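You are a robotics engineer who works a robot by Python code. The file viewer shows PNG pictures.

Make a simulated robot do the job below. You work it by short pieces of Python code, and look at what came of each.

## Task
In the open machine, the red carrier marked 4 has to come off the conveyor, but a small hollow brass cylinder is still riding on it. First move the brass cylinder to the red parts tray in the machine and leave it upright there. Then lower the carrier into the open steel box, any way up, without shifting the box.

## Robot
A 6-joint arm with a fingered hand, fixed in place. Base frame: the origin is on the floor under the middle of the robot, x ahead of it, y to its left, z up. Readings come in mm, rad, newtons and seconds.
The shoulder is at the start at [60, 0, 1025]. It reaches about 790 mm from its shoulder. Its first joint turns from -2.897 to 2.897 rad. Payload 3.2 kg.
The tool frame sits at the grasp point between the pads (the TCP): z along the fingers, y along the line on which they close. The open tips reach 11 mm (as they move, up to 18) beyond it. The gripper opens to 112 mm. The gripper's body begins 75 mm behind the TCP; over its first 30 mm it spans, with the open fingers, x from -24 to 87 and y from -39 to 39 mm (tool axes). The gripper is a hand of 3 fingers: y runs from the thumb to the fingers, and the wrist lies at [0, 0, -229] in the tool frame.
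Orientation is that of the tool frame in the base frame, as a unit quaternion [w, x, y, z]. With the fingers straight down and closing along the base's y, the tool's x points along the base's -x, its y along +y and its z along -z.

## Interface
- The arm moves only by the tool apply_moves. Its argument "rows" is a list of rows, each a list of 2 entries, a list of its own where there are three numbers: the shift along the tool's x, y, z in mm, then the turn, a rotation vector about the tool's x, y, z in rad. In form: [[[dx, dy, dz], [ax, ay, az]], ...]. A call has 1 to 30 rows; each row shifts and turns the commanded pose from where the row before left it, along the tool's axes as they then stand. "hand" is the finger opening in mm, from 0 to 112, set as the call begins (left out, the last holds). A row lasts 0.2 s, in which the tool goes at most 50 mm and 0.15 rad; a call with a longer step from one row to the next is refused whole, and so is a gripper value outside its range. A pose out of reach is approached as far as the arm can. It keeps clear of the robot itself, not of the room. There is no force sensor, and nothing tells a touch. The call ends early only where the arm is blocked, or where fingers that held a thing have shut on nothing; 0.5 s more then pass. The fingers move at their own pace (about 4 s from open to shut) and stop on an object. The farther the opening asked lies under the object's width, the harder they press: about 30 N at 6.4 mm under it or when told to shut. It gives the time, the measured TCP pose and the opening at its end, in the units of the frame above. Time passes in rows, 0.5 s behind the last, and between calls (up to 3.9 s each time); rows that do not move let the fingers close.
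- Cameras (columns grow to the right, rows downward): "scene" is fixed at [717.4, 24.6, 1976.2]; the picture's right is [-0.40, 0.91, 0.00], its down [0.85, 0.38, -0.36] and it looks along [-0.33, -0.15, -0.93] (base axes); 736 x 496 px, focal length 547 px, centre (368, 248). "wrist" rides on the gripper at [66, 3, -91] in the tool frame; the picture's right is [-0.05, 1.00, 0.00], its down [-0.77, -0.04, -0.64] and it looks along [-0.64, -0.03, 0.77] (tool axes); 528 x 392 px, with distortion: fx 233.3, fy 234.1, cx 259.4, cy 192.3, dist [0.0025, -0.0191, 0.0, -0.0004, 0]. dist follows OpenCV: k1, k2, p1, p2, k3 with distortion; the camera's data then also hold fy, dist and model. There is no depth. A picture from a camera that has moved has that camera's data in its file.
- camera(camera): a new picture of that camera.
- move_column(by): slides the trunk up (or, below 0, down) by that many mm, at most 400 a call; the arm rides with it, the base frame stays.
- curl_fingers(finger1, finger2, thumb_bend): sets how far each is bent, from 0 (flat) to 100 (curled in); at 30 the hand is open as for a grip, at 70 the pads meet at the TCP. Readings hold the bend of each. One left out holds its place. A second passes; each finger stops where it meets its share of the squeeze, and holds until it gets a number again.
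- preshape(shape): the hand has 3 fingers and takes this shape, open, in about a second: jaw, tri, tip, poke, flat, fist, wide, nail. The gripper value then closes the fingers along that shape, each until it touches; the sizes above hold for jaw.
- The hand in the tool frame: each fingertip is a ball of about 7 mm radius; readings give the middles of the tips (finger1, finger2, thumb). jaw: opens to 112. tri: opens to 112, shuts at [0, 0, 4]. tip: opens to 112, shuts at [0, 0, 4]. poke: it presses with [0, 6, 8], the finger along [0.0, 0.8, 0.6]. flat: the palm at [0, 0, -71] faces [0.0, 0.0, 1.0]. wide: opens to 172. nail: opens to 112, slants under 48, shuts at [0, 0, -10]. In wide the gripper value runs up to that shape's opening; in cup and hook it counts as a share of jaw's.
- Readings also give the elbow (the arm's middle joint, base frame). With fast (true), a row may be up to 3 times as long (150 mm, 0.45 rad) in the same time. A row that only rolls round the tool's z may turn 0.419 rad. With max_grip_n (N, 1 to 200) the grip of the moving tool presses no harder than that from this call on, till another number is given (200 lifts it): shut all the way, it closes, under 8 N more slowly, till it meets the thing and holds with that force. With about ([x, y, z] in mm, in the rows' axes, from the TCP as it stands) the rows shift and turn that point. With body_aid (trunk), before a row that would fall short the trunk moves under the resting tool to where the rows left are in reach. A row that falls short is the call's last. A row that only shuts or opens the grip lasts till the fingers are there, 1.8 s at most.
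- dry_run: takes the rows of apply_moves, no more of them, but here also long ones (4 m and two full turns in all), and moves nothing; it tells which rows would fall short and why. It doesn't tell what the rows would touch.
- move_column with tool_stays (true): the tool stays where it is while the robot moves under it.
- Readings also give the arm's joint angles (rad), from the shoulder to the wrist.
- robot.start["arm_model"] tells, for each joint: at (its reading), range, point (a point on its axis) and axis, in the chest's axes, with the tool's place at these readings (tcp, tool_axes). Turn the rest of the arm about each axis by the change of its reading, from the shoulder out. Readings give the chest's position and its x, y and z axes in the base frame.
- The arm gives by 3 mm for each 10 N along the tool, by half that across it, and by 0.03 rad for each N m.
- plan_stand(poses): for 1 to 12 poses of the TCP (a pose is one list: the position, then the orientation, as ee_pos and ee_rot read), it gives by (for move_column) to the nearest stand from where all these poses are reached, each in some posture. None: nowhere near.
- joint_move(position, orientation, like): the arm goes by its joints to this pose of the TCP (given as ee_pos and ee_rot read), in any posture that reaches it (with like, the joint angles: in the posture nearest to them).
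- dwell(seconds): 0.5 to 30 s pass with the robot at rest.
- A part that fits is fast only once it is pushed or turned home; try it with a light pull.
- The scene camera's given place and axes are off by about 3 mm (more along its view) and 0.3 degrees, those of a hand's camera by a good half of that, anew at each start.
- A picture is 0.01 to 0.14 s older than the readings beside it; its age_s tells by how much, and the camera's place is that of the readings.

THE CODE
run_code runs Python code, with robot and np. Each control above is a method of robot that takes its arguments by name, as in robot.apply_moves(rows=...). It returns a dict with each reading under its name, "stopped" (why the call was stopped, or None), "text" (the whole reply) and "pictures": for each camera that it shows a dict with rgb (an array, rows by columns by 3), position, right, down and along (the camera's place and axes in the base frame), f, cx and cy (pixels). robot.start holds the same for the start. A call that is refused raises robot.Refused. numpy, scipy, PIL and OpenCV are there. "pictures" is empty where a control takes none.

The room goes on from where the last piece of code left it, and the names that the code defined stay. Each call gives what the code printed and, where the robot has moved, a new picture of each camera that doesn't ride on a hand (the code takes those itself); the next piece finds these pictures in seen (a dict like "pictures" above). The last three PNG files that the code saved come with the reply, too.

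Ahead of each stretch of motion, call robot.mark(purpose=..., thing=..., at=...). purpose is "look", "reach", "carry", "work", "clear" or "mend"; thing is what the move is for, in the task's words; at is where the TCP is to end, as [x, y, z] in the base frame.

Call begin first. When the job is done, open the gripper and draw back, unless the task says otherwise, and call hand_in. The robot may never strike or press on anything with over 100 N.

Request:
begin()

```text
The code runs in /workdir/runs/start0.
time: 0.0
ee_pos: [304.8, -93.4, 1218.9]
ee_rot: [0.001, 0.001, 1.0, 0.0]
gripper_width: 112.1
shape: jaw
bend: [30.0, 30.0, 30.0]
fingertips: [[9.9, 62.0, 5.1], [-10.3, 62.5, 4.5], [-0.7, -62.5, 4.0]]
joint angles: [0.365, -0.01, 0.0, 1.21, -1.002, 2.524, -2.937]
elbow: [87.7, -12.2, 1321.1]
trunk travel left (down, up): [-508.0, 82.0]
chest position: [-0.0, -0.1, 1025.5]
chest axes: [[1.0, -0.0002, 0.0], [0.0002, 1.0, -0.0001], [0.0, 0.0001, 1.0]]
at 0 s; pictures: scene
```

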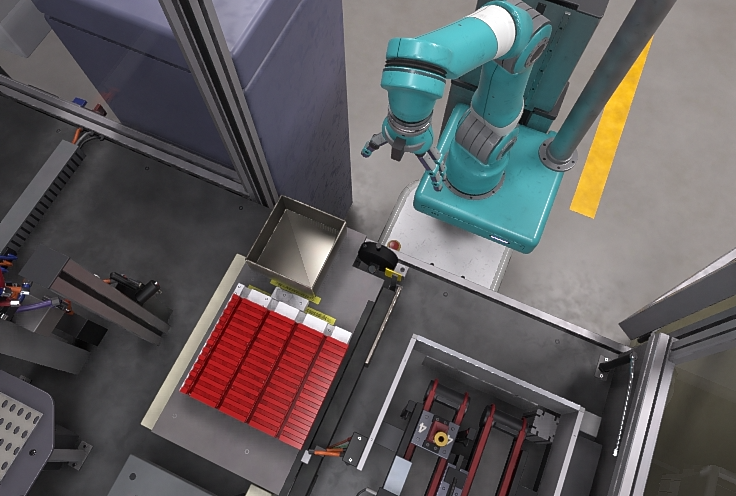

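```python
from PIL import Image
import cv2
print(robot.start.keys())
print(robot.start['arm_model'])
p=robot.start['pictures']['scene']
print({k:v for k,v in p.items() if k!='rgb'})
S0=p
def crop(p,box,s,name):
    im=Image.fromarray(p['rgb']).crop(box)
    im=im.resize((int(im.width*s),int(im.height*s)),Image.BICUBIC); im.save(name)
crop(p,(370,370,530,496),7,'a.png')
crop(p,(150,180,410,470),4,'b.png')
w=robot.camera(camera='wrist'); W0=w['pictures']['wrist']
print({k:v for k,v in W0.items() if k!='rgb'})
crop(W0,(0,0,528,392),2,'c.png')
```

```text
dict_keys(['stopped', 'text', 'time', 'ee_pos', 'ee_rot', 'gripper_width', 'shape', 'bend', 'fingertips', 'joint angles', 'elbow', 'trunk travel left (down, up)', 'chest position', 'chest axes', 'pictures', 'arm_model'])
{'at': [0.3653, -0.00977, 0.0, 1.21039, -1.00095, 2.52305, -2.93687], 'range': [[-2.86234, 2.86234], [-1.46608, 2.05949], [0.0, 0.0], [0.03491, 2.56563], [-2.86234, 2.86234], [-2.86234, 2.86234], [-3.00197, 3.00197]], 'point': [[60.0, 0.0, -152.2], [60.1, -0.1, 0.1], [59.2, 0.3, 88.8], [89.0, -11.1, 296.1], [150.3, -34.6, 358.0], [305.0, -93.8, 422.3], [305.1, -93.7, 352.3]], 'axis': [[0.0, 0.0001, -1.0], [0.3573, 0.934, 0.0], [0.0, 0.0, 0.0], [0.3573, 0.934, 0.0], [0.8707, -0.3331, 0.3618], [0.8488, 0.1755, -0.4988], [0.0015, 0.0008, -1.0]], 'slides': [False, False, False, False, False, False, False], 'tcp': [305.4, -93.6, 193.5], 'tool_axes': [[-1.0, 0.001, -0.0015], [0.001, 1.0, 0.0008], [0.0015, 0.0008, -1.0]]}
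{'position': array([ 717.4,   24.6, 1976.2]), 'right': array([-0.4048,  0.9144,  0.    ]), 'down': array([ 0.8527,  0.3775, -0.3611]), 'along': array([-0.3302, -0.1462, -0.9325]), 'f': 547.0, 'cx': 368.0, 'cy': 248.0, 'age_s': 0.063}
{'position': array([ 238.2,  -89. , 1310.8]), 'right': array([0.0485, 0.9989, 0.    ]), 'down': array([ 0.7701, -0.0374,  0.6369]), 'along': array([ 0.6361, -0.0309, -0.771 ]), 'f': 233.3, 'cx': 259.4, 'cy': 192.3, 'fy': 234.1, 'dist': array([ 0.0025, -0.0191,  0.    , -0.0004,  0.    ]), 'model': 'radial', 'age_s': 0.028}
at 0 s; pictures: a.png, b.png, c.png
```

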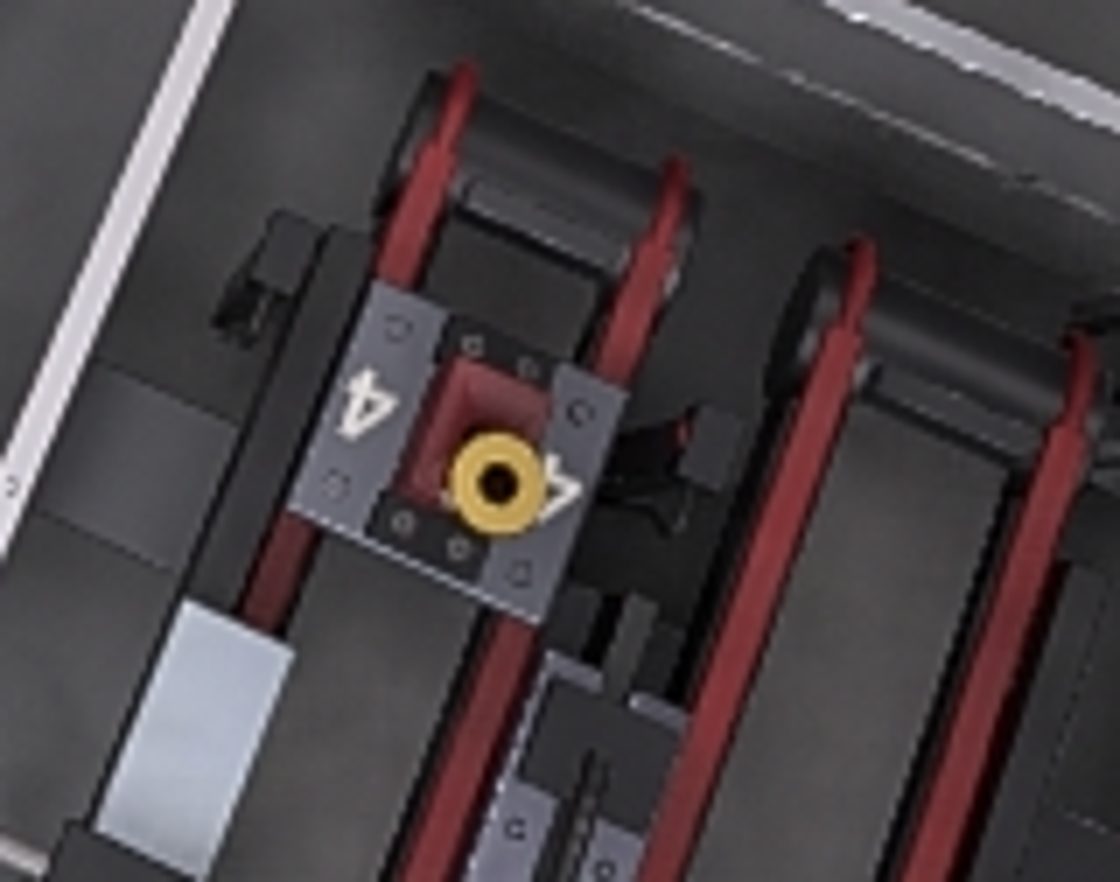

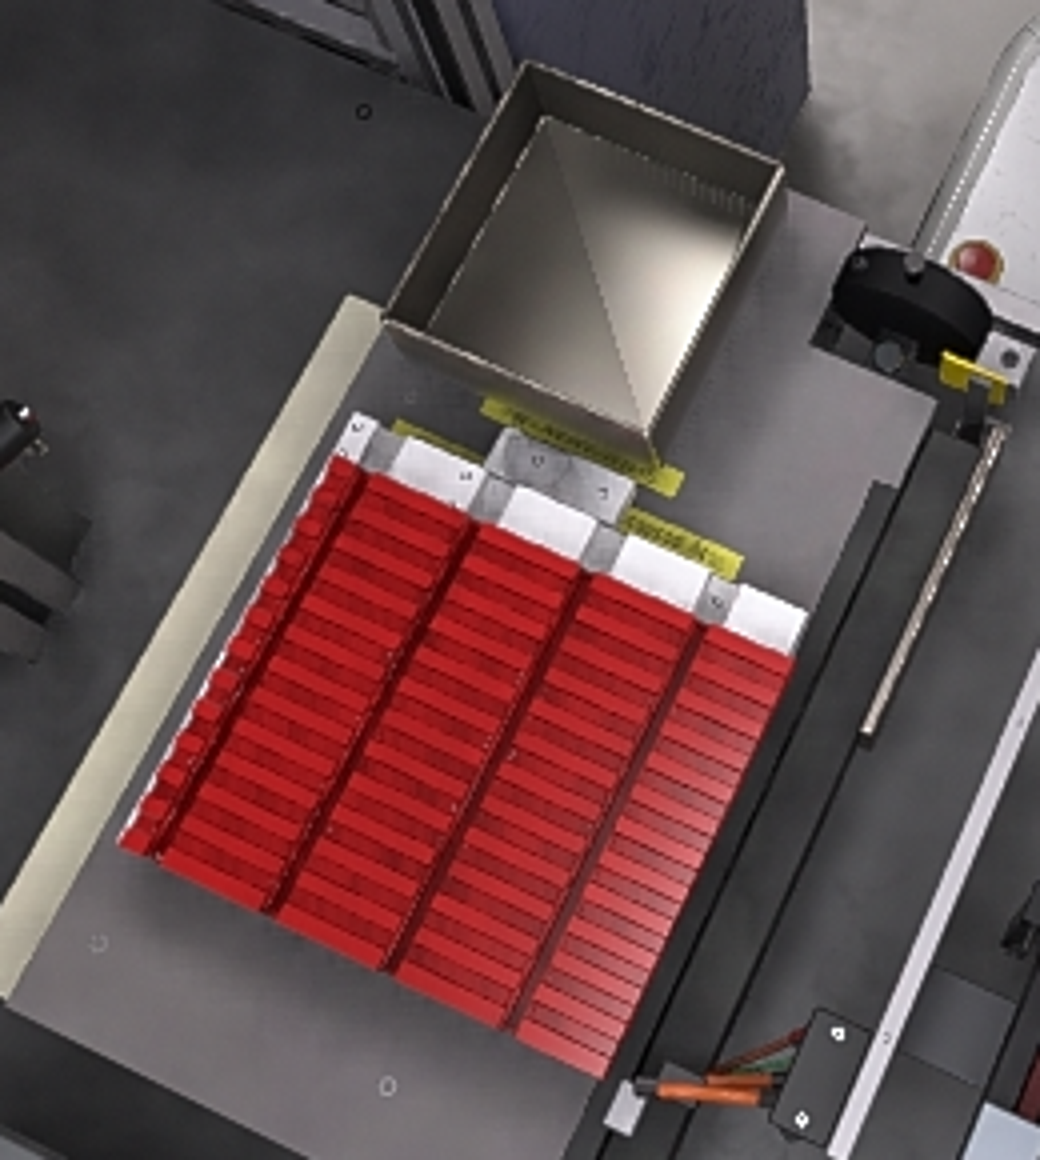

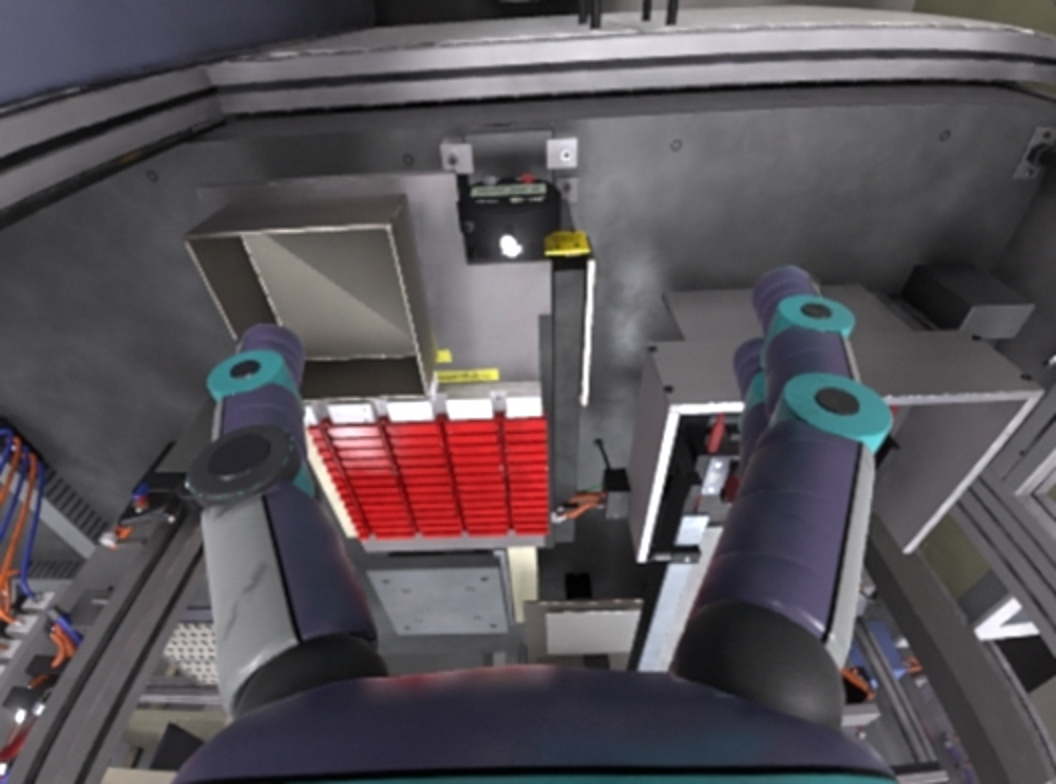

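```python
from scipy.spatial.transform import Rotation as Rot
from PIL import ImageDraw
def ray(p,u,v):
    fy=p.get('fy',p['f'])
    if 'dist' in p:
        K=np.array([[p['f'],0,p['cx']],[0,fy,p['cy']],[0,0,1]])
        x,y=cv2.undistortPointsIter(np.array([[[u,v]]],float),K,np.array(p['dist']),None,None,(3,100,1e-9))[0,0]
    else:
        x=(u-p['cx'])/p['f'];y=(v-p['cy'])/fy
    d=p['right']*x+p['down']*y+p['along']
    return np.array(p['position'],float),d/np.linalg.norm(d)
def proj(p,X):
    d=np.array(X,float)-p['position']
    x=d@p['right']/(d@p['along']);y=d@p['down']/(d@p['along'])
    if 'dist' in p:
        k1,k2,p1,p2,k3=p['dist'];r=x*x+y*y;k=1+k1*r+k2*r*r+k3*r**3
        x,y=x*k+2*p1*x*y+p2*(r+2*x*x),y*k+p1*(r+2*y*y)+2*p2*x*y
    return np.array([p['cx']+p['f']*x,p['cy']+p.get('fy',p['f'])*y]).T
def tri(*obs):
    A=np.zeros((3,3));b=np.zeros(3);R=[]
    for p,u,v in obs:
        o,d=ray(p,u,v);M=np.eye(3)-np.outer(d,d);A+=M;b+=M@o;R.append((o,M))
    X=np.linalg.solve(A,b)
    return X.round(1),[round(float(np.linalg.norm(M@(X-o))),1) for o,M in R]
def onz(p,u,v,z):
    o,d=ray(p,u,v);return (o+d*(z-o[2])/d[2]).round(1)
def gcrop(p,box,s,name,step=10,pts=None):
    im=Image.fromarray(p['rgb']).crop(box)
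    im=im.resize((int(im.width*s),int(im.height*s)),Image.BICUBIC)
    d=ImageDraw.Draw(im)
    for u in range((box[0]//step+1)*step,box[2],step):
        x=(u-box[0]+.5)*s; d.line([(x,0),(x,8)],fill=(0,255,0)); d.text((x-8,10),str(u),fill=(0,255,0))
        for v in range((box[1]//step+1)*step,box[3],step):
            y=(v-box[1]+.5)*s; d.ellipse([x-1,y-1,x+1,y+1],fill=(0,255,0))
    for v in range((box[1]//step+1)*step,box[3],step):
        y=(v-box[1]+.5)*s; d.line([(0,y),(8,y)],fill=(0,255,0)); d.text((10,y-5),str(v),fill=(0,255,0))
    if pts is not None:
        for X in pts:
            u,v=proj(p,X);x=(u-box[0]+.5)*s;y=(v-box[1]+.5)*s
            d.ellipse([x-2,y-2,x+2,y+2],fill=(0,255,255))
    im.save(name)
gcrop(S0,(230,185,370,345),7,'a.png')
gcrop(W0,(80,80,300,290),5,'b.png')
gcrop(W0,(300,120,528,300),5,'c.png')
```

```text
at 0 s; pictures: a.png, b.png, c.png
```

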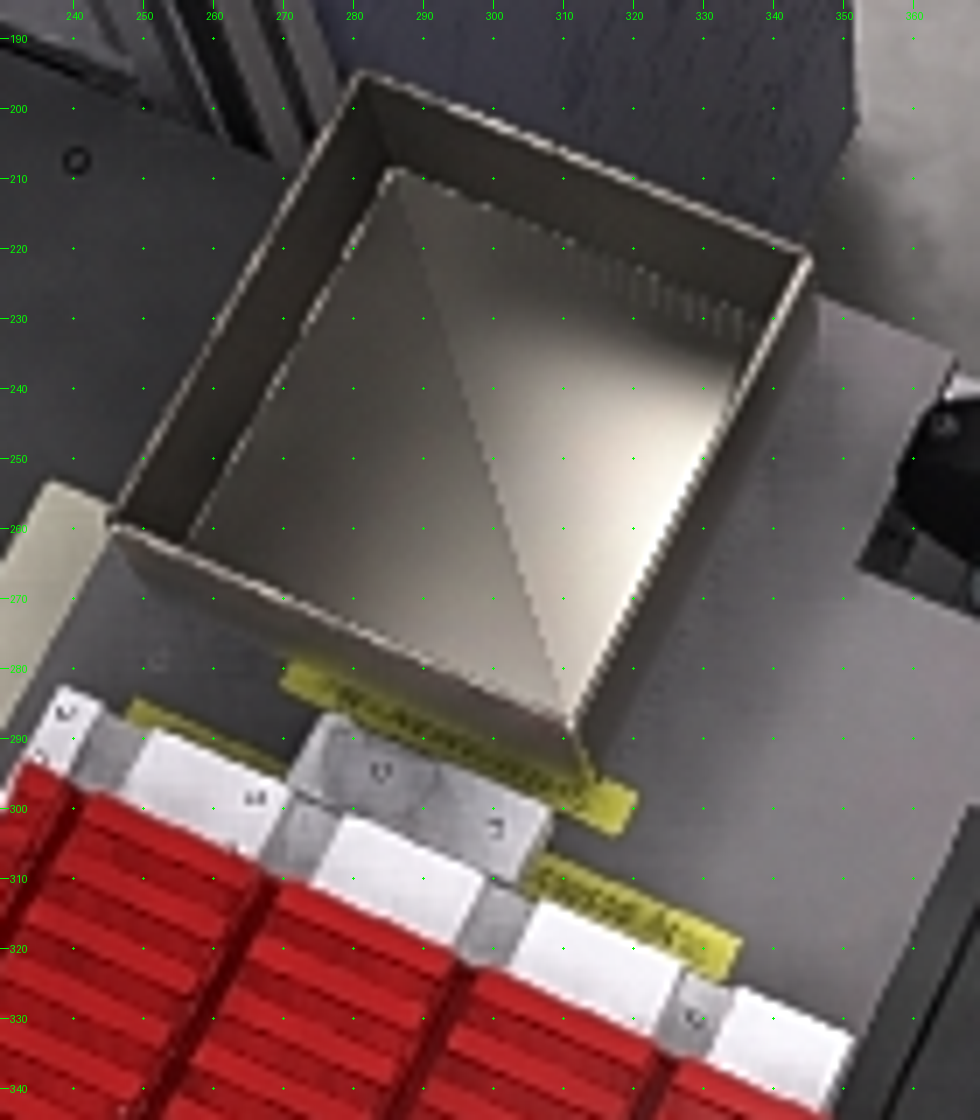

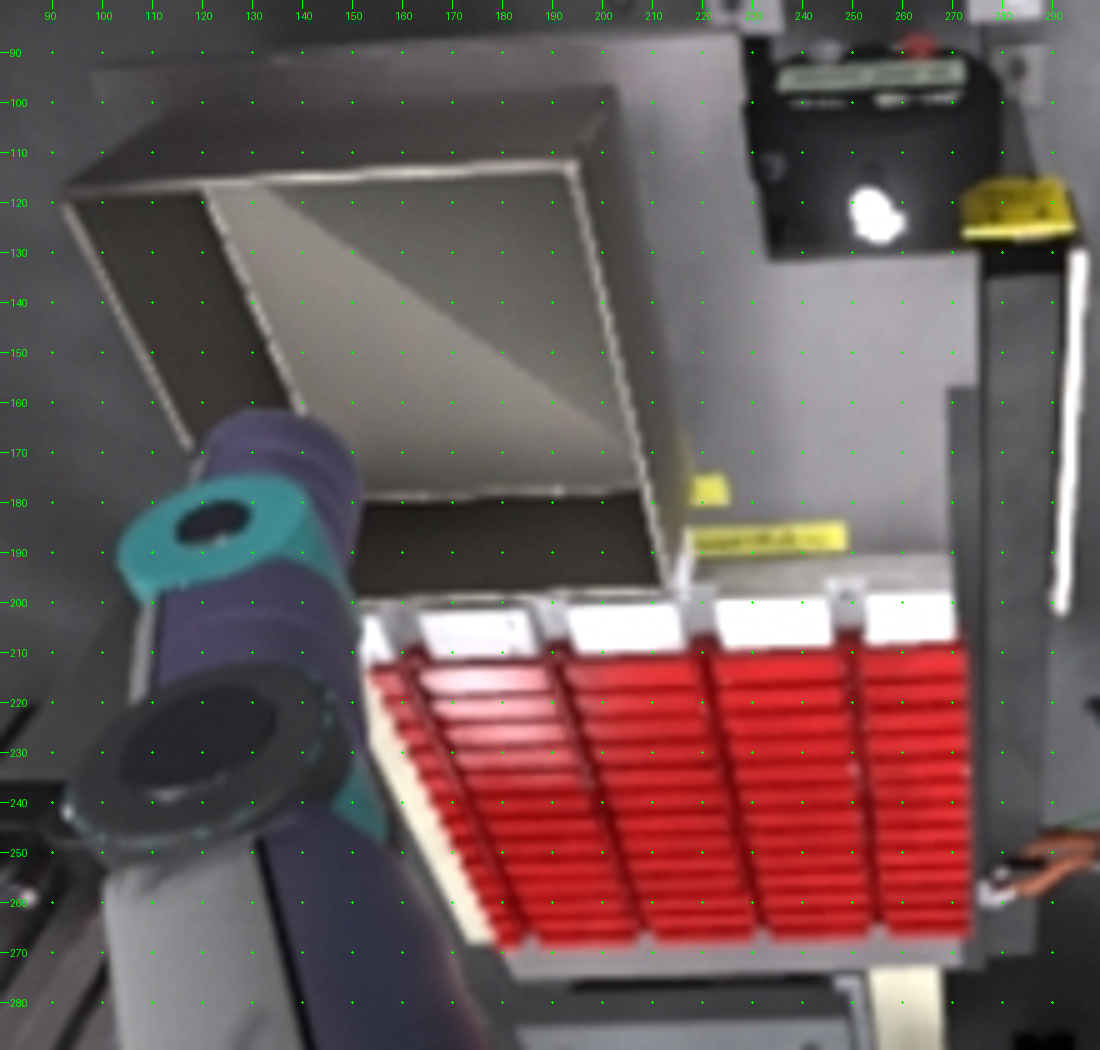

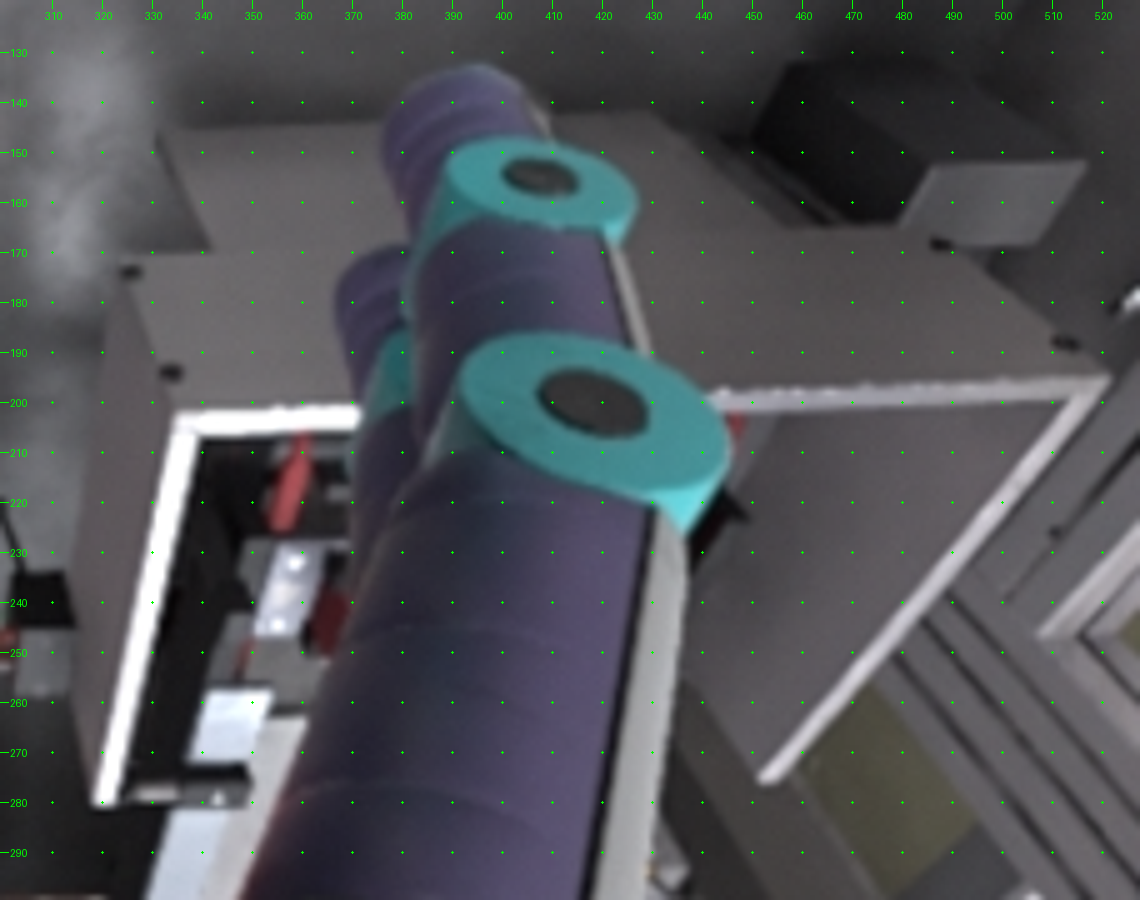

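```python
print('box near -y',tri((S0,281,194.8),(W0,92,118)))
print('box near +y',tri((S0,345,221),(W0,194.5,112.5)))
print('box far +y',tri((S0,311,289),(W0,212.7,198)))
print('tray near -y',tri((S0,233,293.3),(W0,153,213)))
print('tray near +y',tri((S0,348.2,344),(W0,272.3,208.5)))
print('tray far -y',tri((S0,179.5,390.5),(W0,179,269.5)))
print('tray far +y',tri((S0,300.5,449.5),(W0,273.5,266.5)))
print('guard near -y',tri((S0,414,334.5),(W0,334.5,201.7)))
print('guard near +y',tri((S0,585,408),(W0,521.5,194.5)))
print('guard far -y',tri((S0,359,469.5),(W0,320,281)))
print('carrier near -y',tri((S0,370+375/7-.5,370+281/7-.5),(W0,355,228)))
print('carrier far -y',tri((S0,370+290/7-.5,370+508/7-.5),(W0,350.3,247)))
print('plate',tri((S0,370+185/7-.5,370+600/7-.5),(W0,340.5,257.5)))
print('plate',tri((S0,370+293/7-.5,370+651/7-.5),(W0,354.3,257.5)))
gcrop(S0,(330,310,640,496),3.5,'a.png',20)
gcrop(S0,(400,400,475,470),14,'b.png')
gcrop(S0,(170,280,360,460),6,'c.png')
```

```text
box near -y (array([ 345.9, -322.8, 1011.5]), [5.9, 5.9])
box near +y (array([ 345.6, -183.1, 1016.1]), [5.6, 5.6])
box far +y (array([ 493. , -184.9, 1013. ]), [4.4, 4.4])
tray near -y (array([ 554. , -322. ,  980.3]), [5.7, 5.7])
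tray near +y (array([551.4, -83.6, 982.8]), [4.5, 4.5])
tray far -y (array([ 748.8, -320.8,  983.9]), [5.2, 5.2])
tray far +y (array([748.6, -83. , 982.6]), [4.3, 4.3])
guard near -y (array([ 496.9,   17.8, 1029. ]), [2.6, 2.6])
guard near +y (array([ 496.1,  324. , 1029.6]), [1.7, 1.7])
guard far -y (array([ 735.6,   20.8, 1031.3]), [3.6, 3.6])
carrier near -y (array([603.4,  82.7, 993.6]), [4.0, 4.0])
carrier far -y (array([661. ,  83.6, 996.6]), [4.3, 4.3])
plate (array([ 691. ,   67.4, 1001.5]), [3.3, 3.3])
plate (array([ 690.6,   96.1, 1003.1]), [4.4, 4.4])
at 0 s; pictures: a.png, b.png, c.png
```

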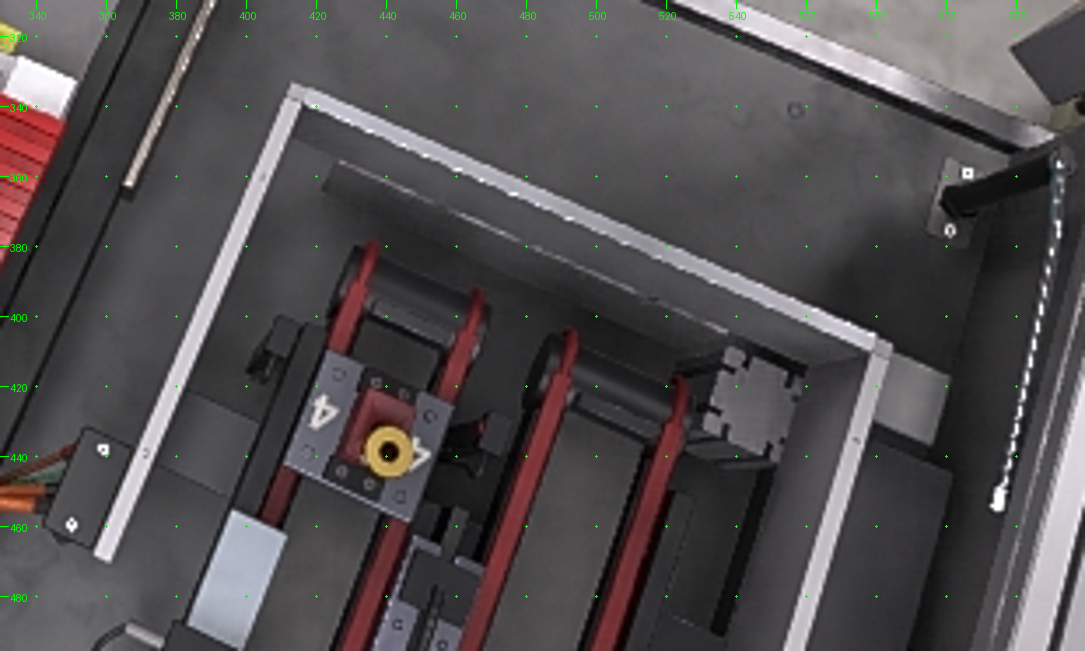

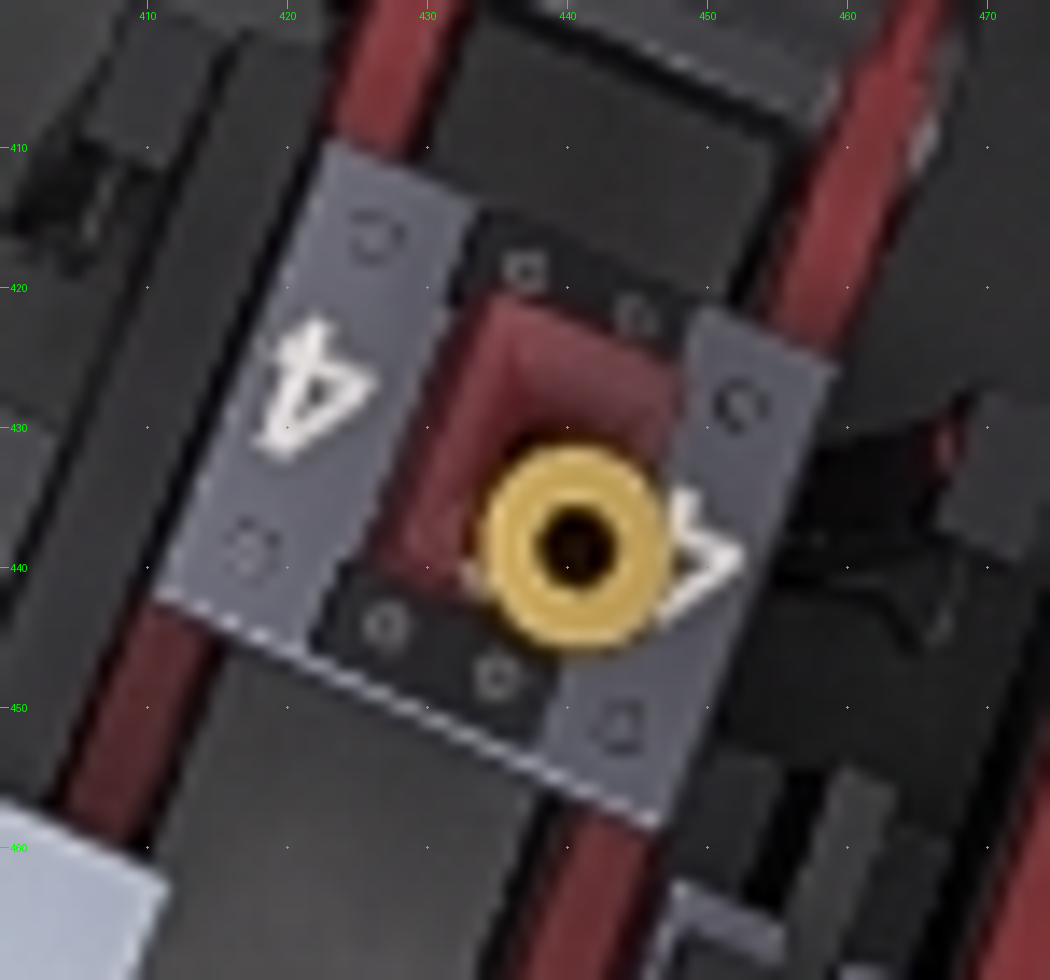

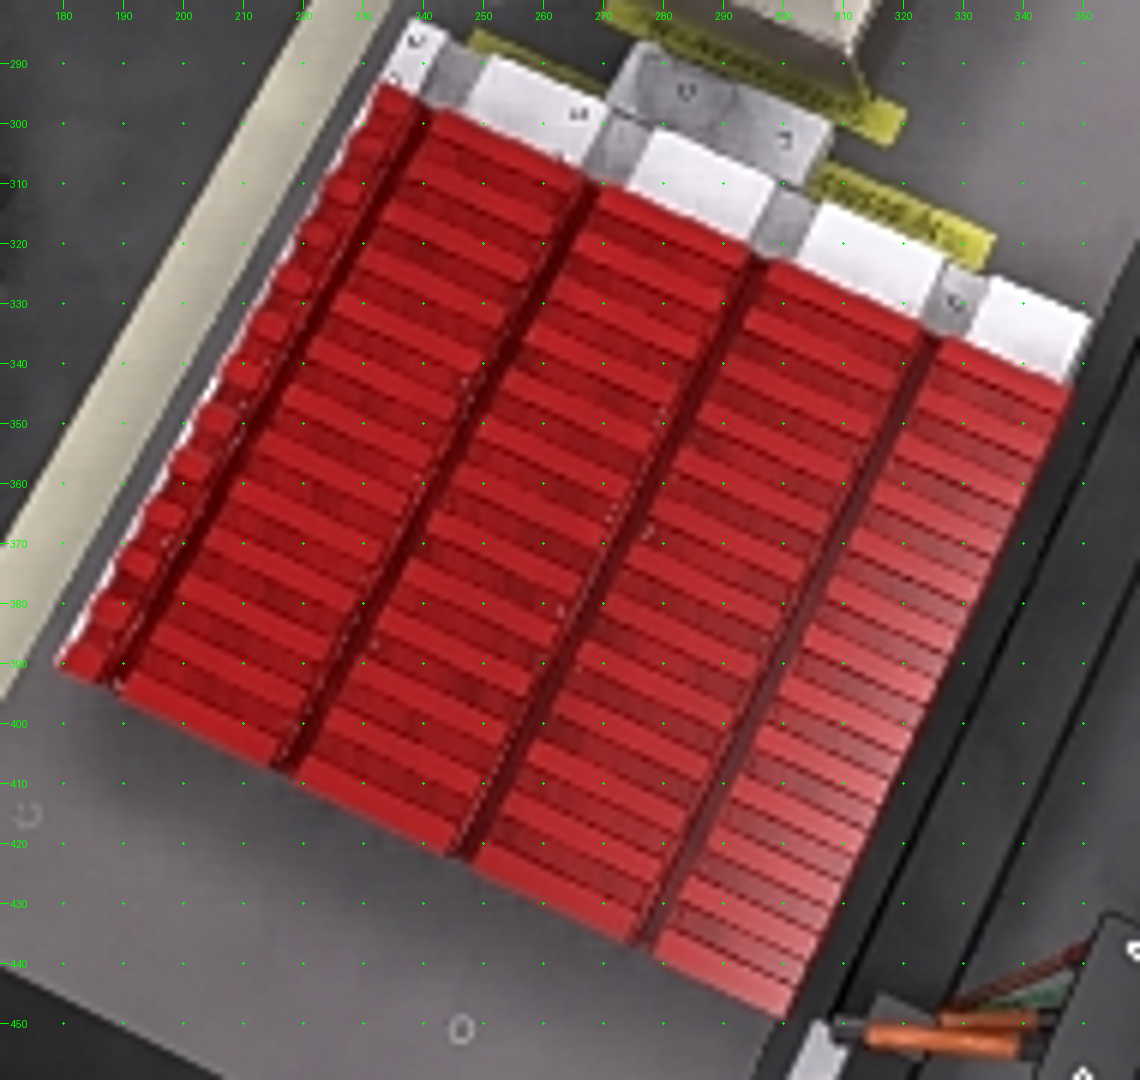

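```python
from scipy.optimize import least_squares
from scipy.spatial.transform import Slerp
AM=robot.start['arm_model']
def fk(q,chest=np.array([0,0,1025.5])):
    R=np.eye(3);t=np.zeros(3);pts=[]
    for i in range(7):
        a=np.array(AM['axis'][i]);p=np.array(AM['point'][i])
        pts.append(R@p+t+chest)
        if np.linalg.norm(a)<.5: continue
        Ri=Rot.from_rotvec(a/np.linalg.norm(a)*(q[i]-AM['at'][i])).as_matrix()
        t=R@(p-Ri@p)+t;R=R@Ri
    return R@np.array(AM['tcp'])+t+chest,R@np.array(AM['tool_axes']).T,pts
def ik(P,R,q0,cz=1025.5):
    def f(q):
        p,r,_=fk(q,np.array([0,0,cz]));return np.r_[p-P,300*Rot.from_matrix(r@R.T).as_rotvec(),q[2]*100,(q-q0)*.01]
    s=least_squares(f,q0);return s.x,np.linalg.norm(s.fun[:6])
R0=np.diag([-1.,1,-1])
def ori(tilt,yaw=0,side=0):
    return (Rot.from_euler('z',yaw,degrees=True)*Rot.from_euler('y',-tilt,degrees=True)*Rot.from_euler('x',side,degrees=True)).as_matrix()@R0
def q2R(q): return Rot.from_quat([q[1],q[2],q[3],q[0]]).as_matrix()
def R2q(R): x,y,z,w=Rot.from_matrix(R).as_quat();return [w,x,y,z]
q0=np.array(robot.start['joint angles'])
for z in (1020,1030,1040,1050,1060): print(z,onz(S0,440.6,438.5,z))
print([onz(S0,*uv,995) for uv in [(422.8,409.2),(459,425.8),(446.3,458.8),(410.3,442)]])
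for cz in (1025.5,1105):
  for tilt in (12,15,18,22,26):
    for yaw in (0,11):
        q,e=ik(np.array([633,117,1035]),ori(tilt,yaw),q0,cz);print(cz,tilt,yaw,q.round(2),round(e,1))
for tilt in (12,15,18,22):
    print(tilt,robot.plan_stand(poses=[[633,117,1035]+R2q(ori(tilt,11)),[633,117,1075]+R2q(ori(tilt,11))])['text'])
print(robot.start['ee_rot'],robot.start['ee_pos'])
```

```text
1020 [ 638.8  120.9 1020. ]
1030 [ 639.6  119.9 1030. ]
1040 [ 640.5  118.9 1040. ]
1050 [ 641.3  117.9 1050. ]
1060 [ 642.1  116.9 1060. ]
[array([604.6,  78.1, 995. ]), array([604.9, 144.8, 995. ]), array([662.9, 143.8, 995. ]), array([662.7,  78.6, 995. ])]
1025.5 12 0 [-0.22  1.05  0.    0.24 -0.69  1.96 -2.  ] 20.3
1025.5 12 11 [-0.2   1.04 -0.    0.24 -0.64  1.96 -2.2 ] 19.6
1025.5 15 0 [-0.22  1.04 -0.    0.24 -0.68  1.92 -1.98] 11.1
1025.5 15 11 [-0.2   1.04  0.    0.24 -0.62  1.92 -2.18] 10.1
1025.5 18 0 [-0.23  1.04 -0.    0.24 -0.67  1.88 -1.95] 1.8
1025.5 18 11 [-0.2   1.04  0.    0.24 -0.6   1.87 -2.16] 0.6
1025.5 22 0 [-0.24  0.84 -0.    0.68 -0.52  1.49 -1.75] 0.0
1025.5 22 11 [-0.2   0.82 -0.    0.71 -0.42  1.46 -1.98] 0.0
1025.5 26 0 [-0.24  0.74  0.    0.89 -0.47  1.27 -1.65] 0.0
1025.5 26 11 [-0.2   0.73 -0.    0.91 -0.35  1.23 -1.9 ] 0.0
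1105 12 0 [-0.22  1.11 -0.    0.39 -0.58  1.73 -1.88] 0.0
1105 12 11 [-0.2   1.09 -0.    0.43 -0.52  1.69 -2.08] 0.0
1105 15 0 [-0.22  0.97  0.    0.68 -0.48  1.47 -1.76] 0.0
1105 15 11 [-0.2   0.96 -0.    0.7  -0.42  1.44 -1.97] 0.0
1105 18 0 [-0.23  0.9  -0.    0.84 -0.44  1.29 -1.68] 0.0
1105 18 11 [-0.2   0.89  0.    0.86 -0.36  1.27 -1.91] 0.0
1105 22 0 [-0.24  0.82  0.    1.01 -0.41  1.1  -1.58] 0.0
1105 22 11 [-0.2   0.81  0.    1.03 -0.29  1.07 -1.85] 0.0
1105 26 0 [-0.24  0.76 -0.    1.14 -0.39  0.93 -1.49] 0.0
1105 26 11 [-0.2   0.75  0.    1.16 -0.24  0.9  -1.79] 0.0
12 by: None
15 by: None
18 by: None
22 by: None
[0.001, 0.001, 1.0, 0.0] [304.8, -93.4, 1218.9]
at 0 s; pictures: scene
```

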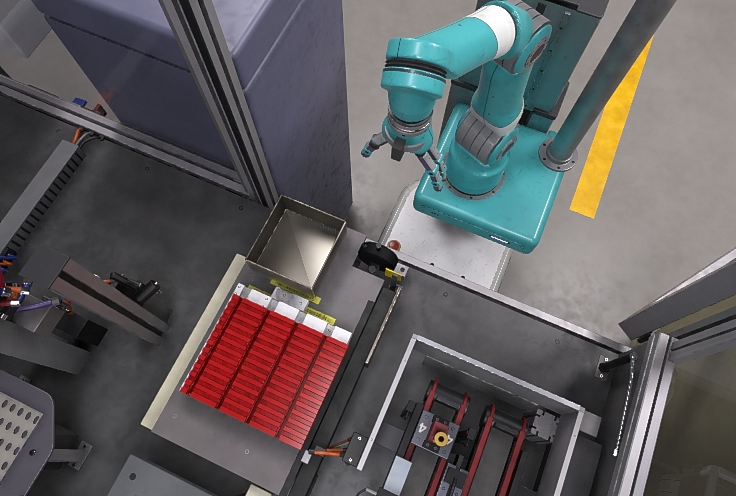

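```python
CP=np.array(robot.start['ee_pos'],float);CR=q2R(robot.start['ee_rot'])
def rel(P0,Ra,P1,Rb): return [list(map(float,Ra.T@(np.array(P1)-P0))),list(map(float,Rot.from_matrix(Ra.T@Rb).as_rotvec()))]
for tilt in (12,15,18,22,26,30):
    print(tilt,robot.dry_run(rows=[rel(CP,CR,[636,115,1035],ori(tilt,0))])['text'])
    print('   ',robot.plan_stand(poses=[[636,115,1035]+R2q(ori(tilt,0))])['text'])
```

```text
12 would fall short: row 1 (row 1: the arm is stretched; short by 56.0 mm and 0.017 rad; no clear posture reaches the last pose from here; it does with the tool turned by [0.367, -0.367, 0.07] rad about the base axes; with body_aid the robot looks for a place from which the rows are in reach)
fingertips at the last pose, as now bent (base frame): [[627.0, 177.0, 1028.0], [647.0, 177.0, 1032.0], [637.0, 52.0, 1031.0]]
    by: None
15 would fall short: row 1 (row 1: the arm is stretched; short by 33.0 mm and 0.017 rad; the last pose is in reach with the trunk moved by 50.0 mm; with body_aid the robot looks for a place from which the rows are in reach)
fingertips at the last pose, as now bent (base frame): [[628.0, 177.0, 1027.0], [647.0, 177.0, 1033.0], [637.0, 52.0, 1031.0]]
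    by: None
18 would fall short: row 1 (row 1: the arm is stretched; short by 8.0 mm and 0.0 rad; the last pose is in reach with the trunk moved by 50.0 mm; with body_aid the robot looks for a place from which the rows are in reach)
fingertips at the last pose, as now bent (base frame): [[628.0, 177.0, 1027.0], [647.0, 177.0, 1033.0], [637.0, 52.0, 1031.0]]
    by: None
22 every row is in reach
fingertips at the last pose, as now bent (base frame): [[629.0, 177.0, 1027.0], [647.0, 177.0, 1034.0], [638.0, 52.0, 1031.0]]
    by: None
26 every row is in reach
fingertips at the last pose, as now bent (base frame): [[629.0, 177.0, 1026.0], [647.0, 177.0, 1035.0], [638.0, 52.0, 1031.0]]
    by: None
30 every row is in reach
fingertips at the last pose, as now bent (base frame): [[630.0, 177.0, 1026.0], [647.0, 177.0, 1036.0], [638.0, 52.0, 1031.0]]
    by: 0.0
at 0 s; pictures: scene
```

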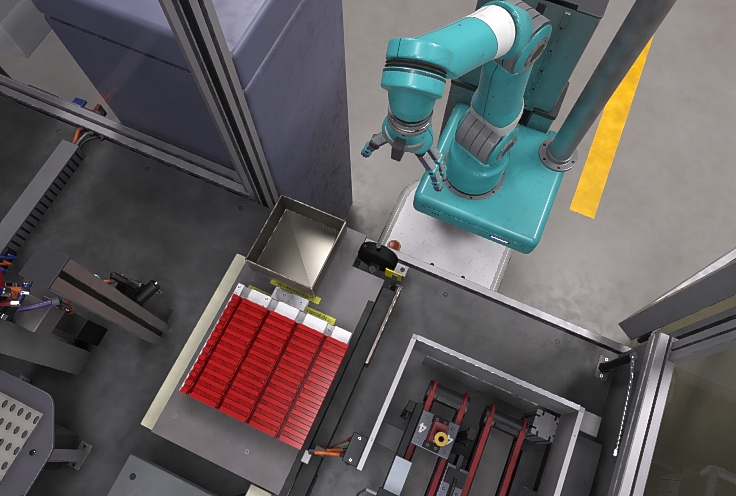

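```python
LOG=[]
def upd(r):
    global MP,MR,LAST
    LAST=r;MP=np.array(r['ee_pos'],float);MR=q2R(r['ee_rot'])
    e=Rot.from_matrix(MR@R0.T).as_euler('ZYX',degrees=True)
    print('t',r['time'],'pos',MP,'yaw,tilt,side',(e*[1,-1,1]).round(1),'w',r['gripper_width'],'stopped',r['stopped'],'q',r['joint angles'],'chest',r['chest position'])
def mkrows(way,step=35,astep=.1,ease=True):
    # way: list of (P,R), from the commanded pose; smooth speed along the polyline
    Ps=[CP]+[np.array(w[0],float) for w in way];Rs=[CR]+[w[1] for w in way]
    L=[0]
    for i in range(1,len(Ps)):
        L.append(L[-1]+max(np.linalg.norm(Ps[i]-Ps[i-1])/step,Rot.from_matrix(Rs[i-1].T@Rs[i]).magnitude()/astep,1e-6))
    n=max(1,int(np.ceil(L[-1]*(1.3 if ease else 1))))
    t=np.arange(1,n+1)/n
    if ease: t=.4*t+.6*(3*t*t-2*t**3)
    s=np.clip(t*L[-1],0,L[-1]);sl=Slerp(L,Rot.from_matrix(np.array(Rs)))
    rows=[];p,r=CP,CR
    for si in s:
        P=np.array([np.interp(si,L,[x[k] for x in Ps]) for k in range(3)]);R=sl(si).as_matrix()
        rows.append(rel(p,r,P,R));p,r=P,R
    return rows,p,r
def go(way,step=35,astep=.1,ease=True,**kw):
    global CP,CR
    rows,p,r=mkrows(way,step,astep,ease)
    d=robot.dry_run(rows=rows)['text']
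    if 'every row is in reach' not in d: print('NOT MOVED',d);return None
    res=robot.apply_moves(rows=rows,**kw);CP,CR=p,r;upd(res);print('cmd',CP.round(1),len(rows),'rows');return res
def wpic(name=None,s=2):
    w=robot.camera(camera='wrist')['pictures']['wrist'];w=dict(w);w['P']=MP.copy();w['R']=MR.copy();LOG.append(w)
    if name: crop(w,(0,0,528,392),s,name)
    return w
W0=dict(W0);W0['P']=CP.copy();W0['R']=CR.copy()
robot.mark(purpose='reach',thing='brass cylinder',at=[636,115,1040])
upd(robot.move_column(by=70,tool_stays=True))
CP,CR=MP.copy(),MR.copy()
go([([490,45,1150],ori(12))],hand=60)
W1=wpic('a.png')
```

```text
t 1.8 pos [ 305.5  -93.7 1218.8] yaw,tilt,side [-0.1  0.1  0.1] w 112.1 stopped None q [0.365, -0.099, 0.0, 1.592, -0.672, 2.023, -2.608] chest [0.4, -0.7, 1095.3]
t 4.0 pos [ 490.2   45.4 1149. ] yaw,tilt,side [ 0.  11.8 -0.1] w 59.6 stopped None q [-0.119, 0.312, 0.0, 1.361, -0.464, 1.501, -1.883] chest [0.4, -0.7, 1095.3]
cmd [ 490.   45. 1150.] 9 rows
at 4 s; pictures: scene, a.png
```

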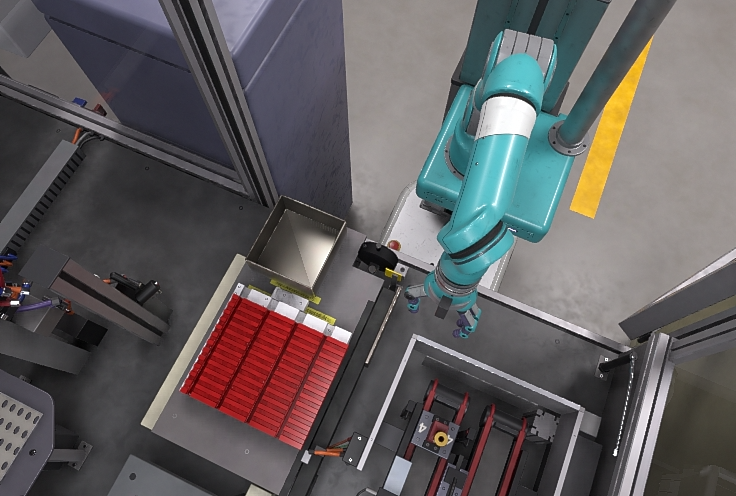

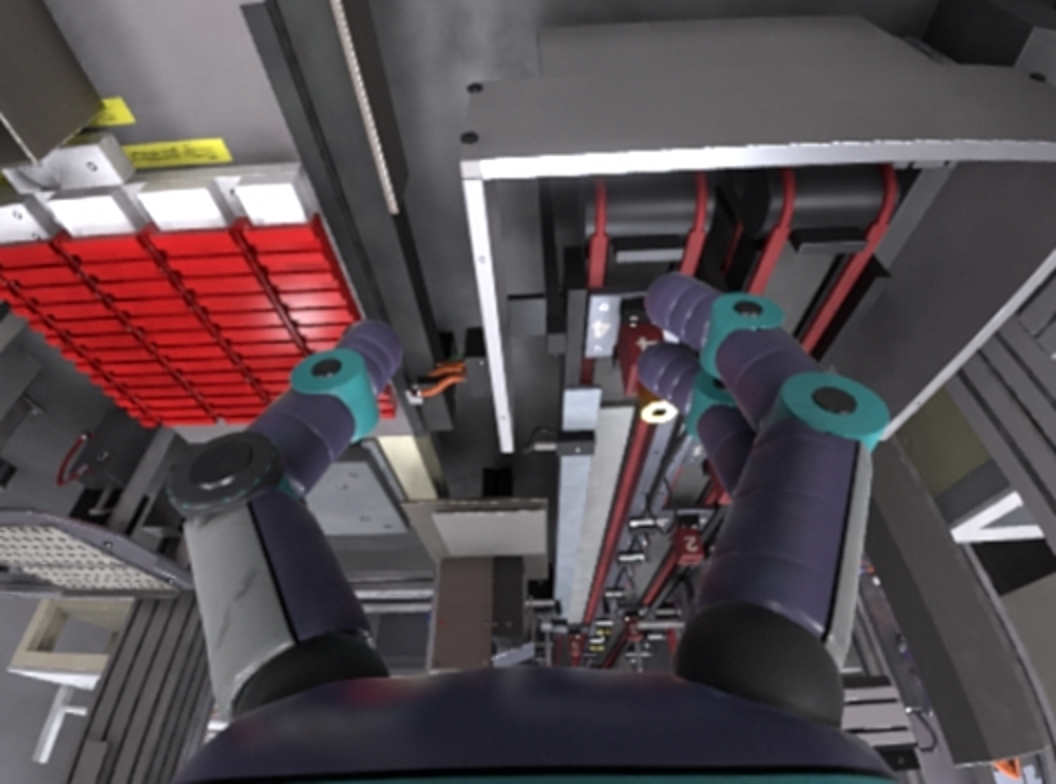

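```python
gcrop(W1,(270,130,370,230),10,'a.png')
gcrop(W1,(0,40,220,230),5,'b.png')
print(tri((S0,440.6,438.5),(W1,329,205.3)))
print('guard',tri((S0,414,334.5),(W1,230.5,80)),tri((W0,334.5,201.7),(W1,230.5,80)))
```

```text
(array([ 641.3,  120.7, 1062.2]), [4.1, 4.1])
guard (array([ 498.9,   19.1, 1030.4]), [3.7, 3.7]) (array([ 502.1,   22.2, 1023.4]), [0.7, 0.7])
at 4 s; pictures: a.png, b.png
```

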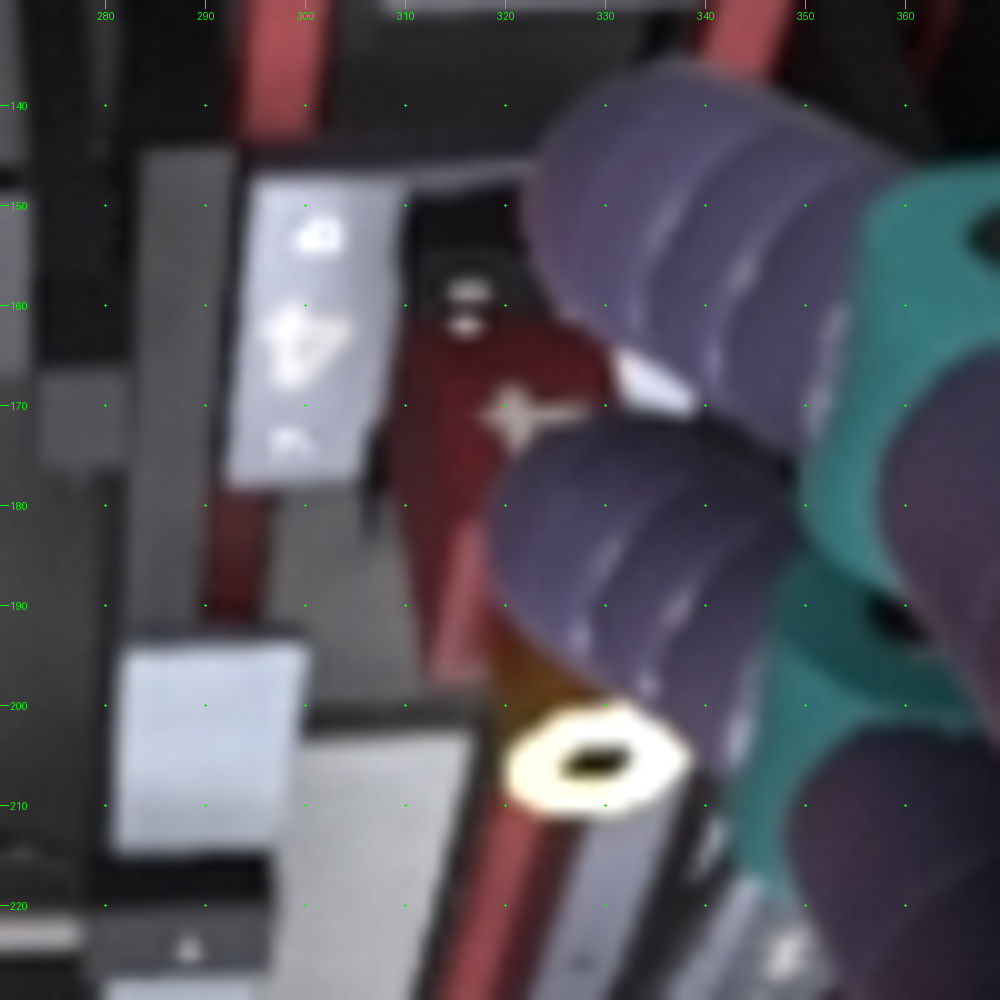

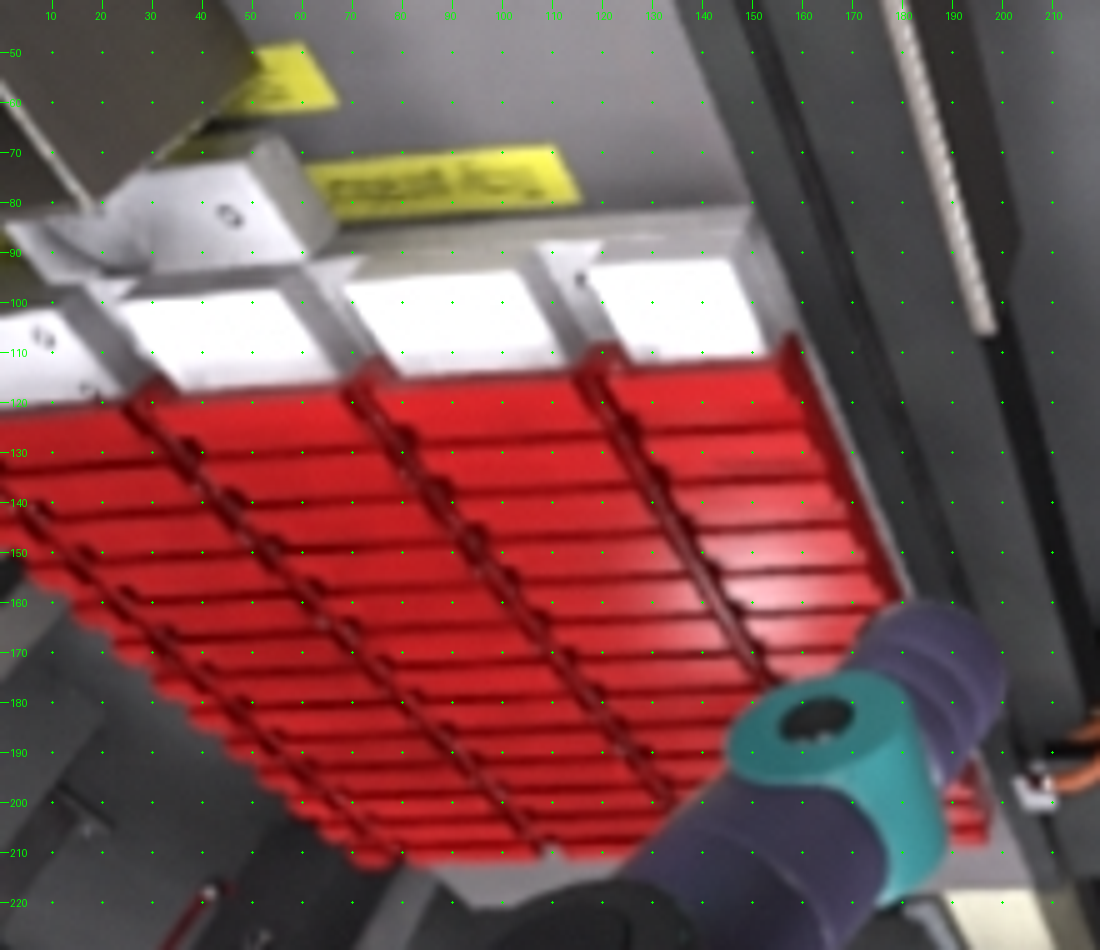

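```python
robot.mark(purpose='reach',thing='brass cylinder',at=[641,121,1048])
go([([597,120,1098],ori(21))],hand=54)
W2=wpic('a.png')
gcrop(W2,(190,80,330,230),7,'b.png')
print(LAST['fingertips'])
```

```text
t 5.6 pos [ 596.7  120.  1097.1] yaw,tilt,side [ 0.4 20.8 -0.2] w 53.5 stopped None q [-0.258, 0.658, 0.0, 1.033, -0.466, 1.299, -1.649] chest [0.4, -0.5, 1095.3]
cmd [ 597.  120. 1098.] 6 rows
[[9.6, 33.8, 4.3], [-9.9, 34.1, 3.8], [-0.2, -34.1, 2.9]]
at 6 s; pictures: scene, a.png, b.png
```

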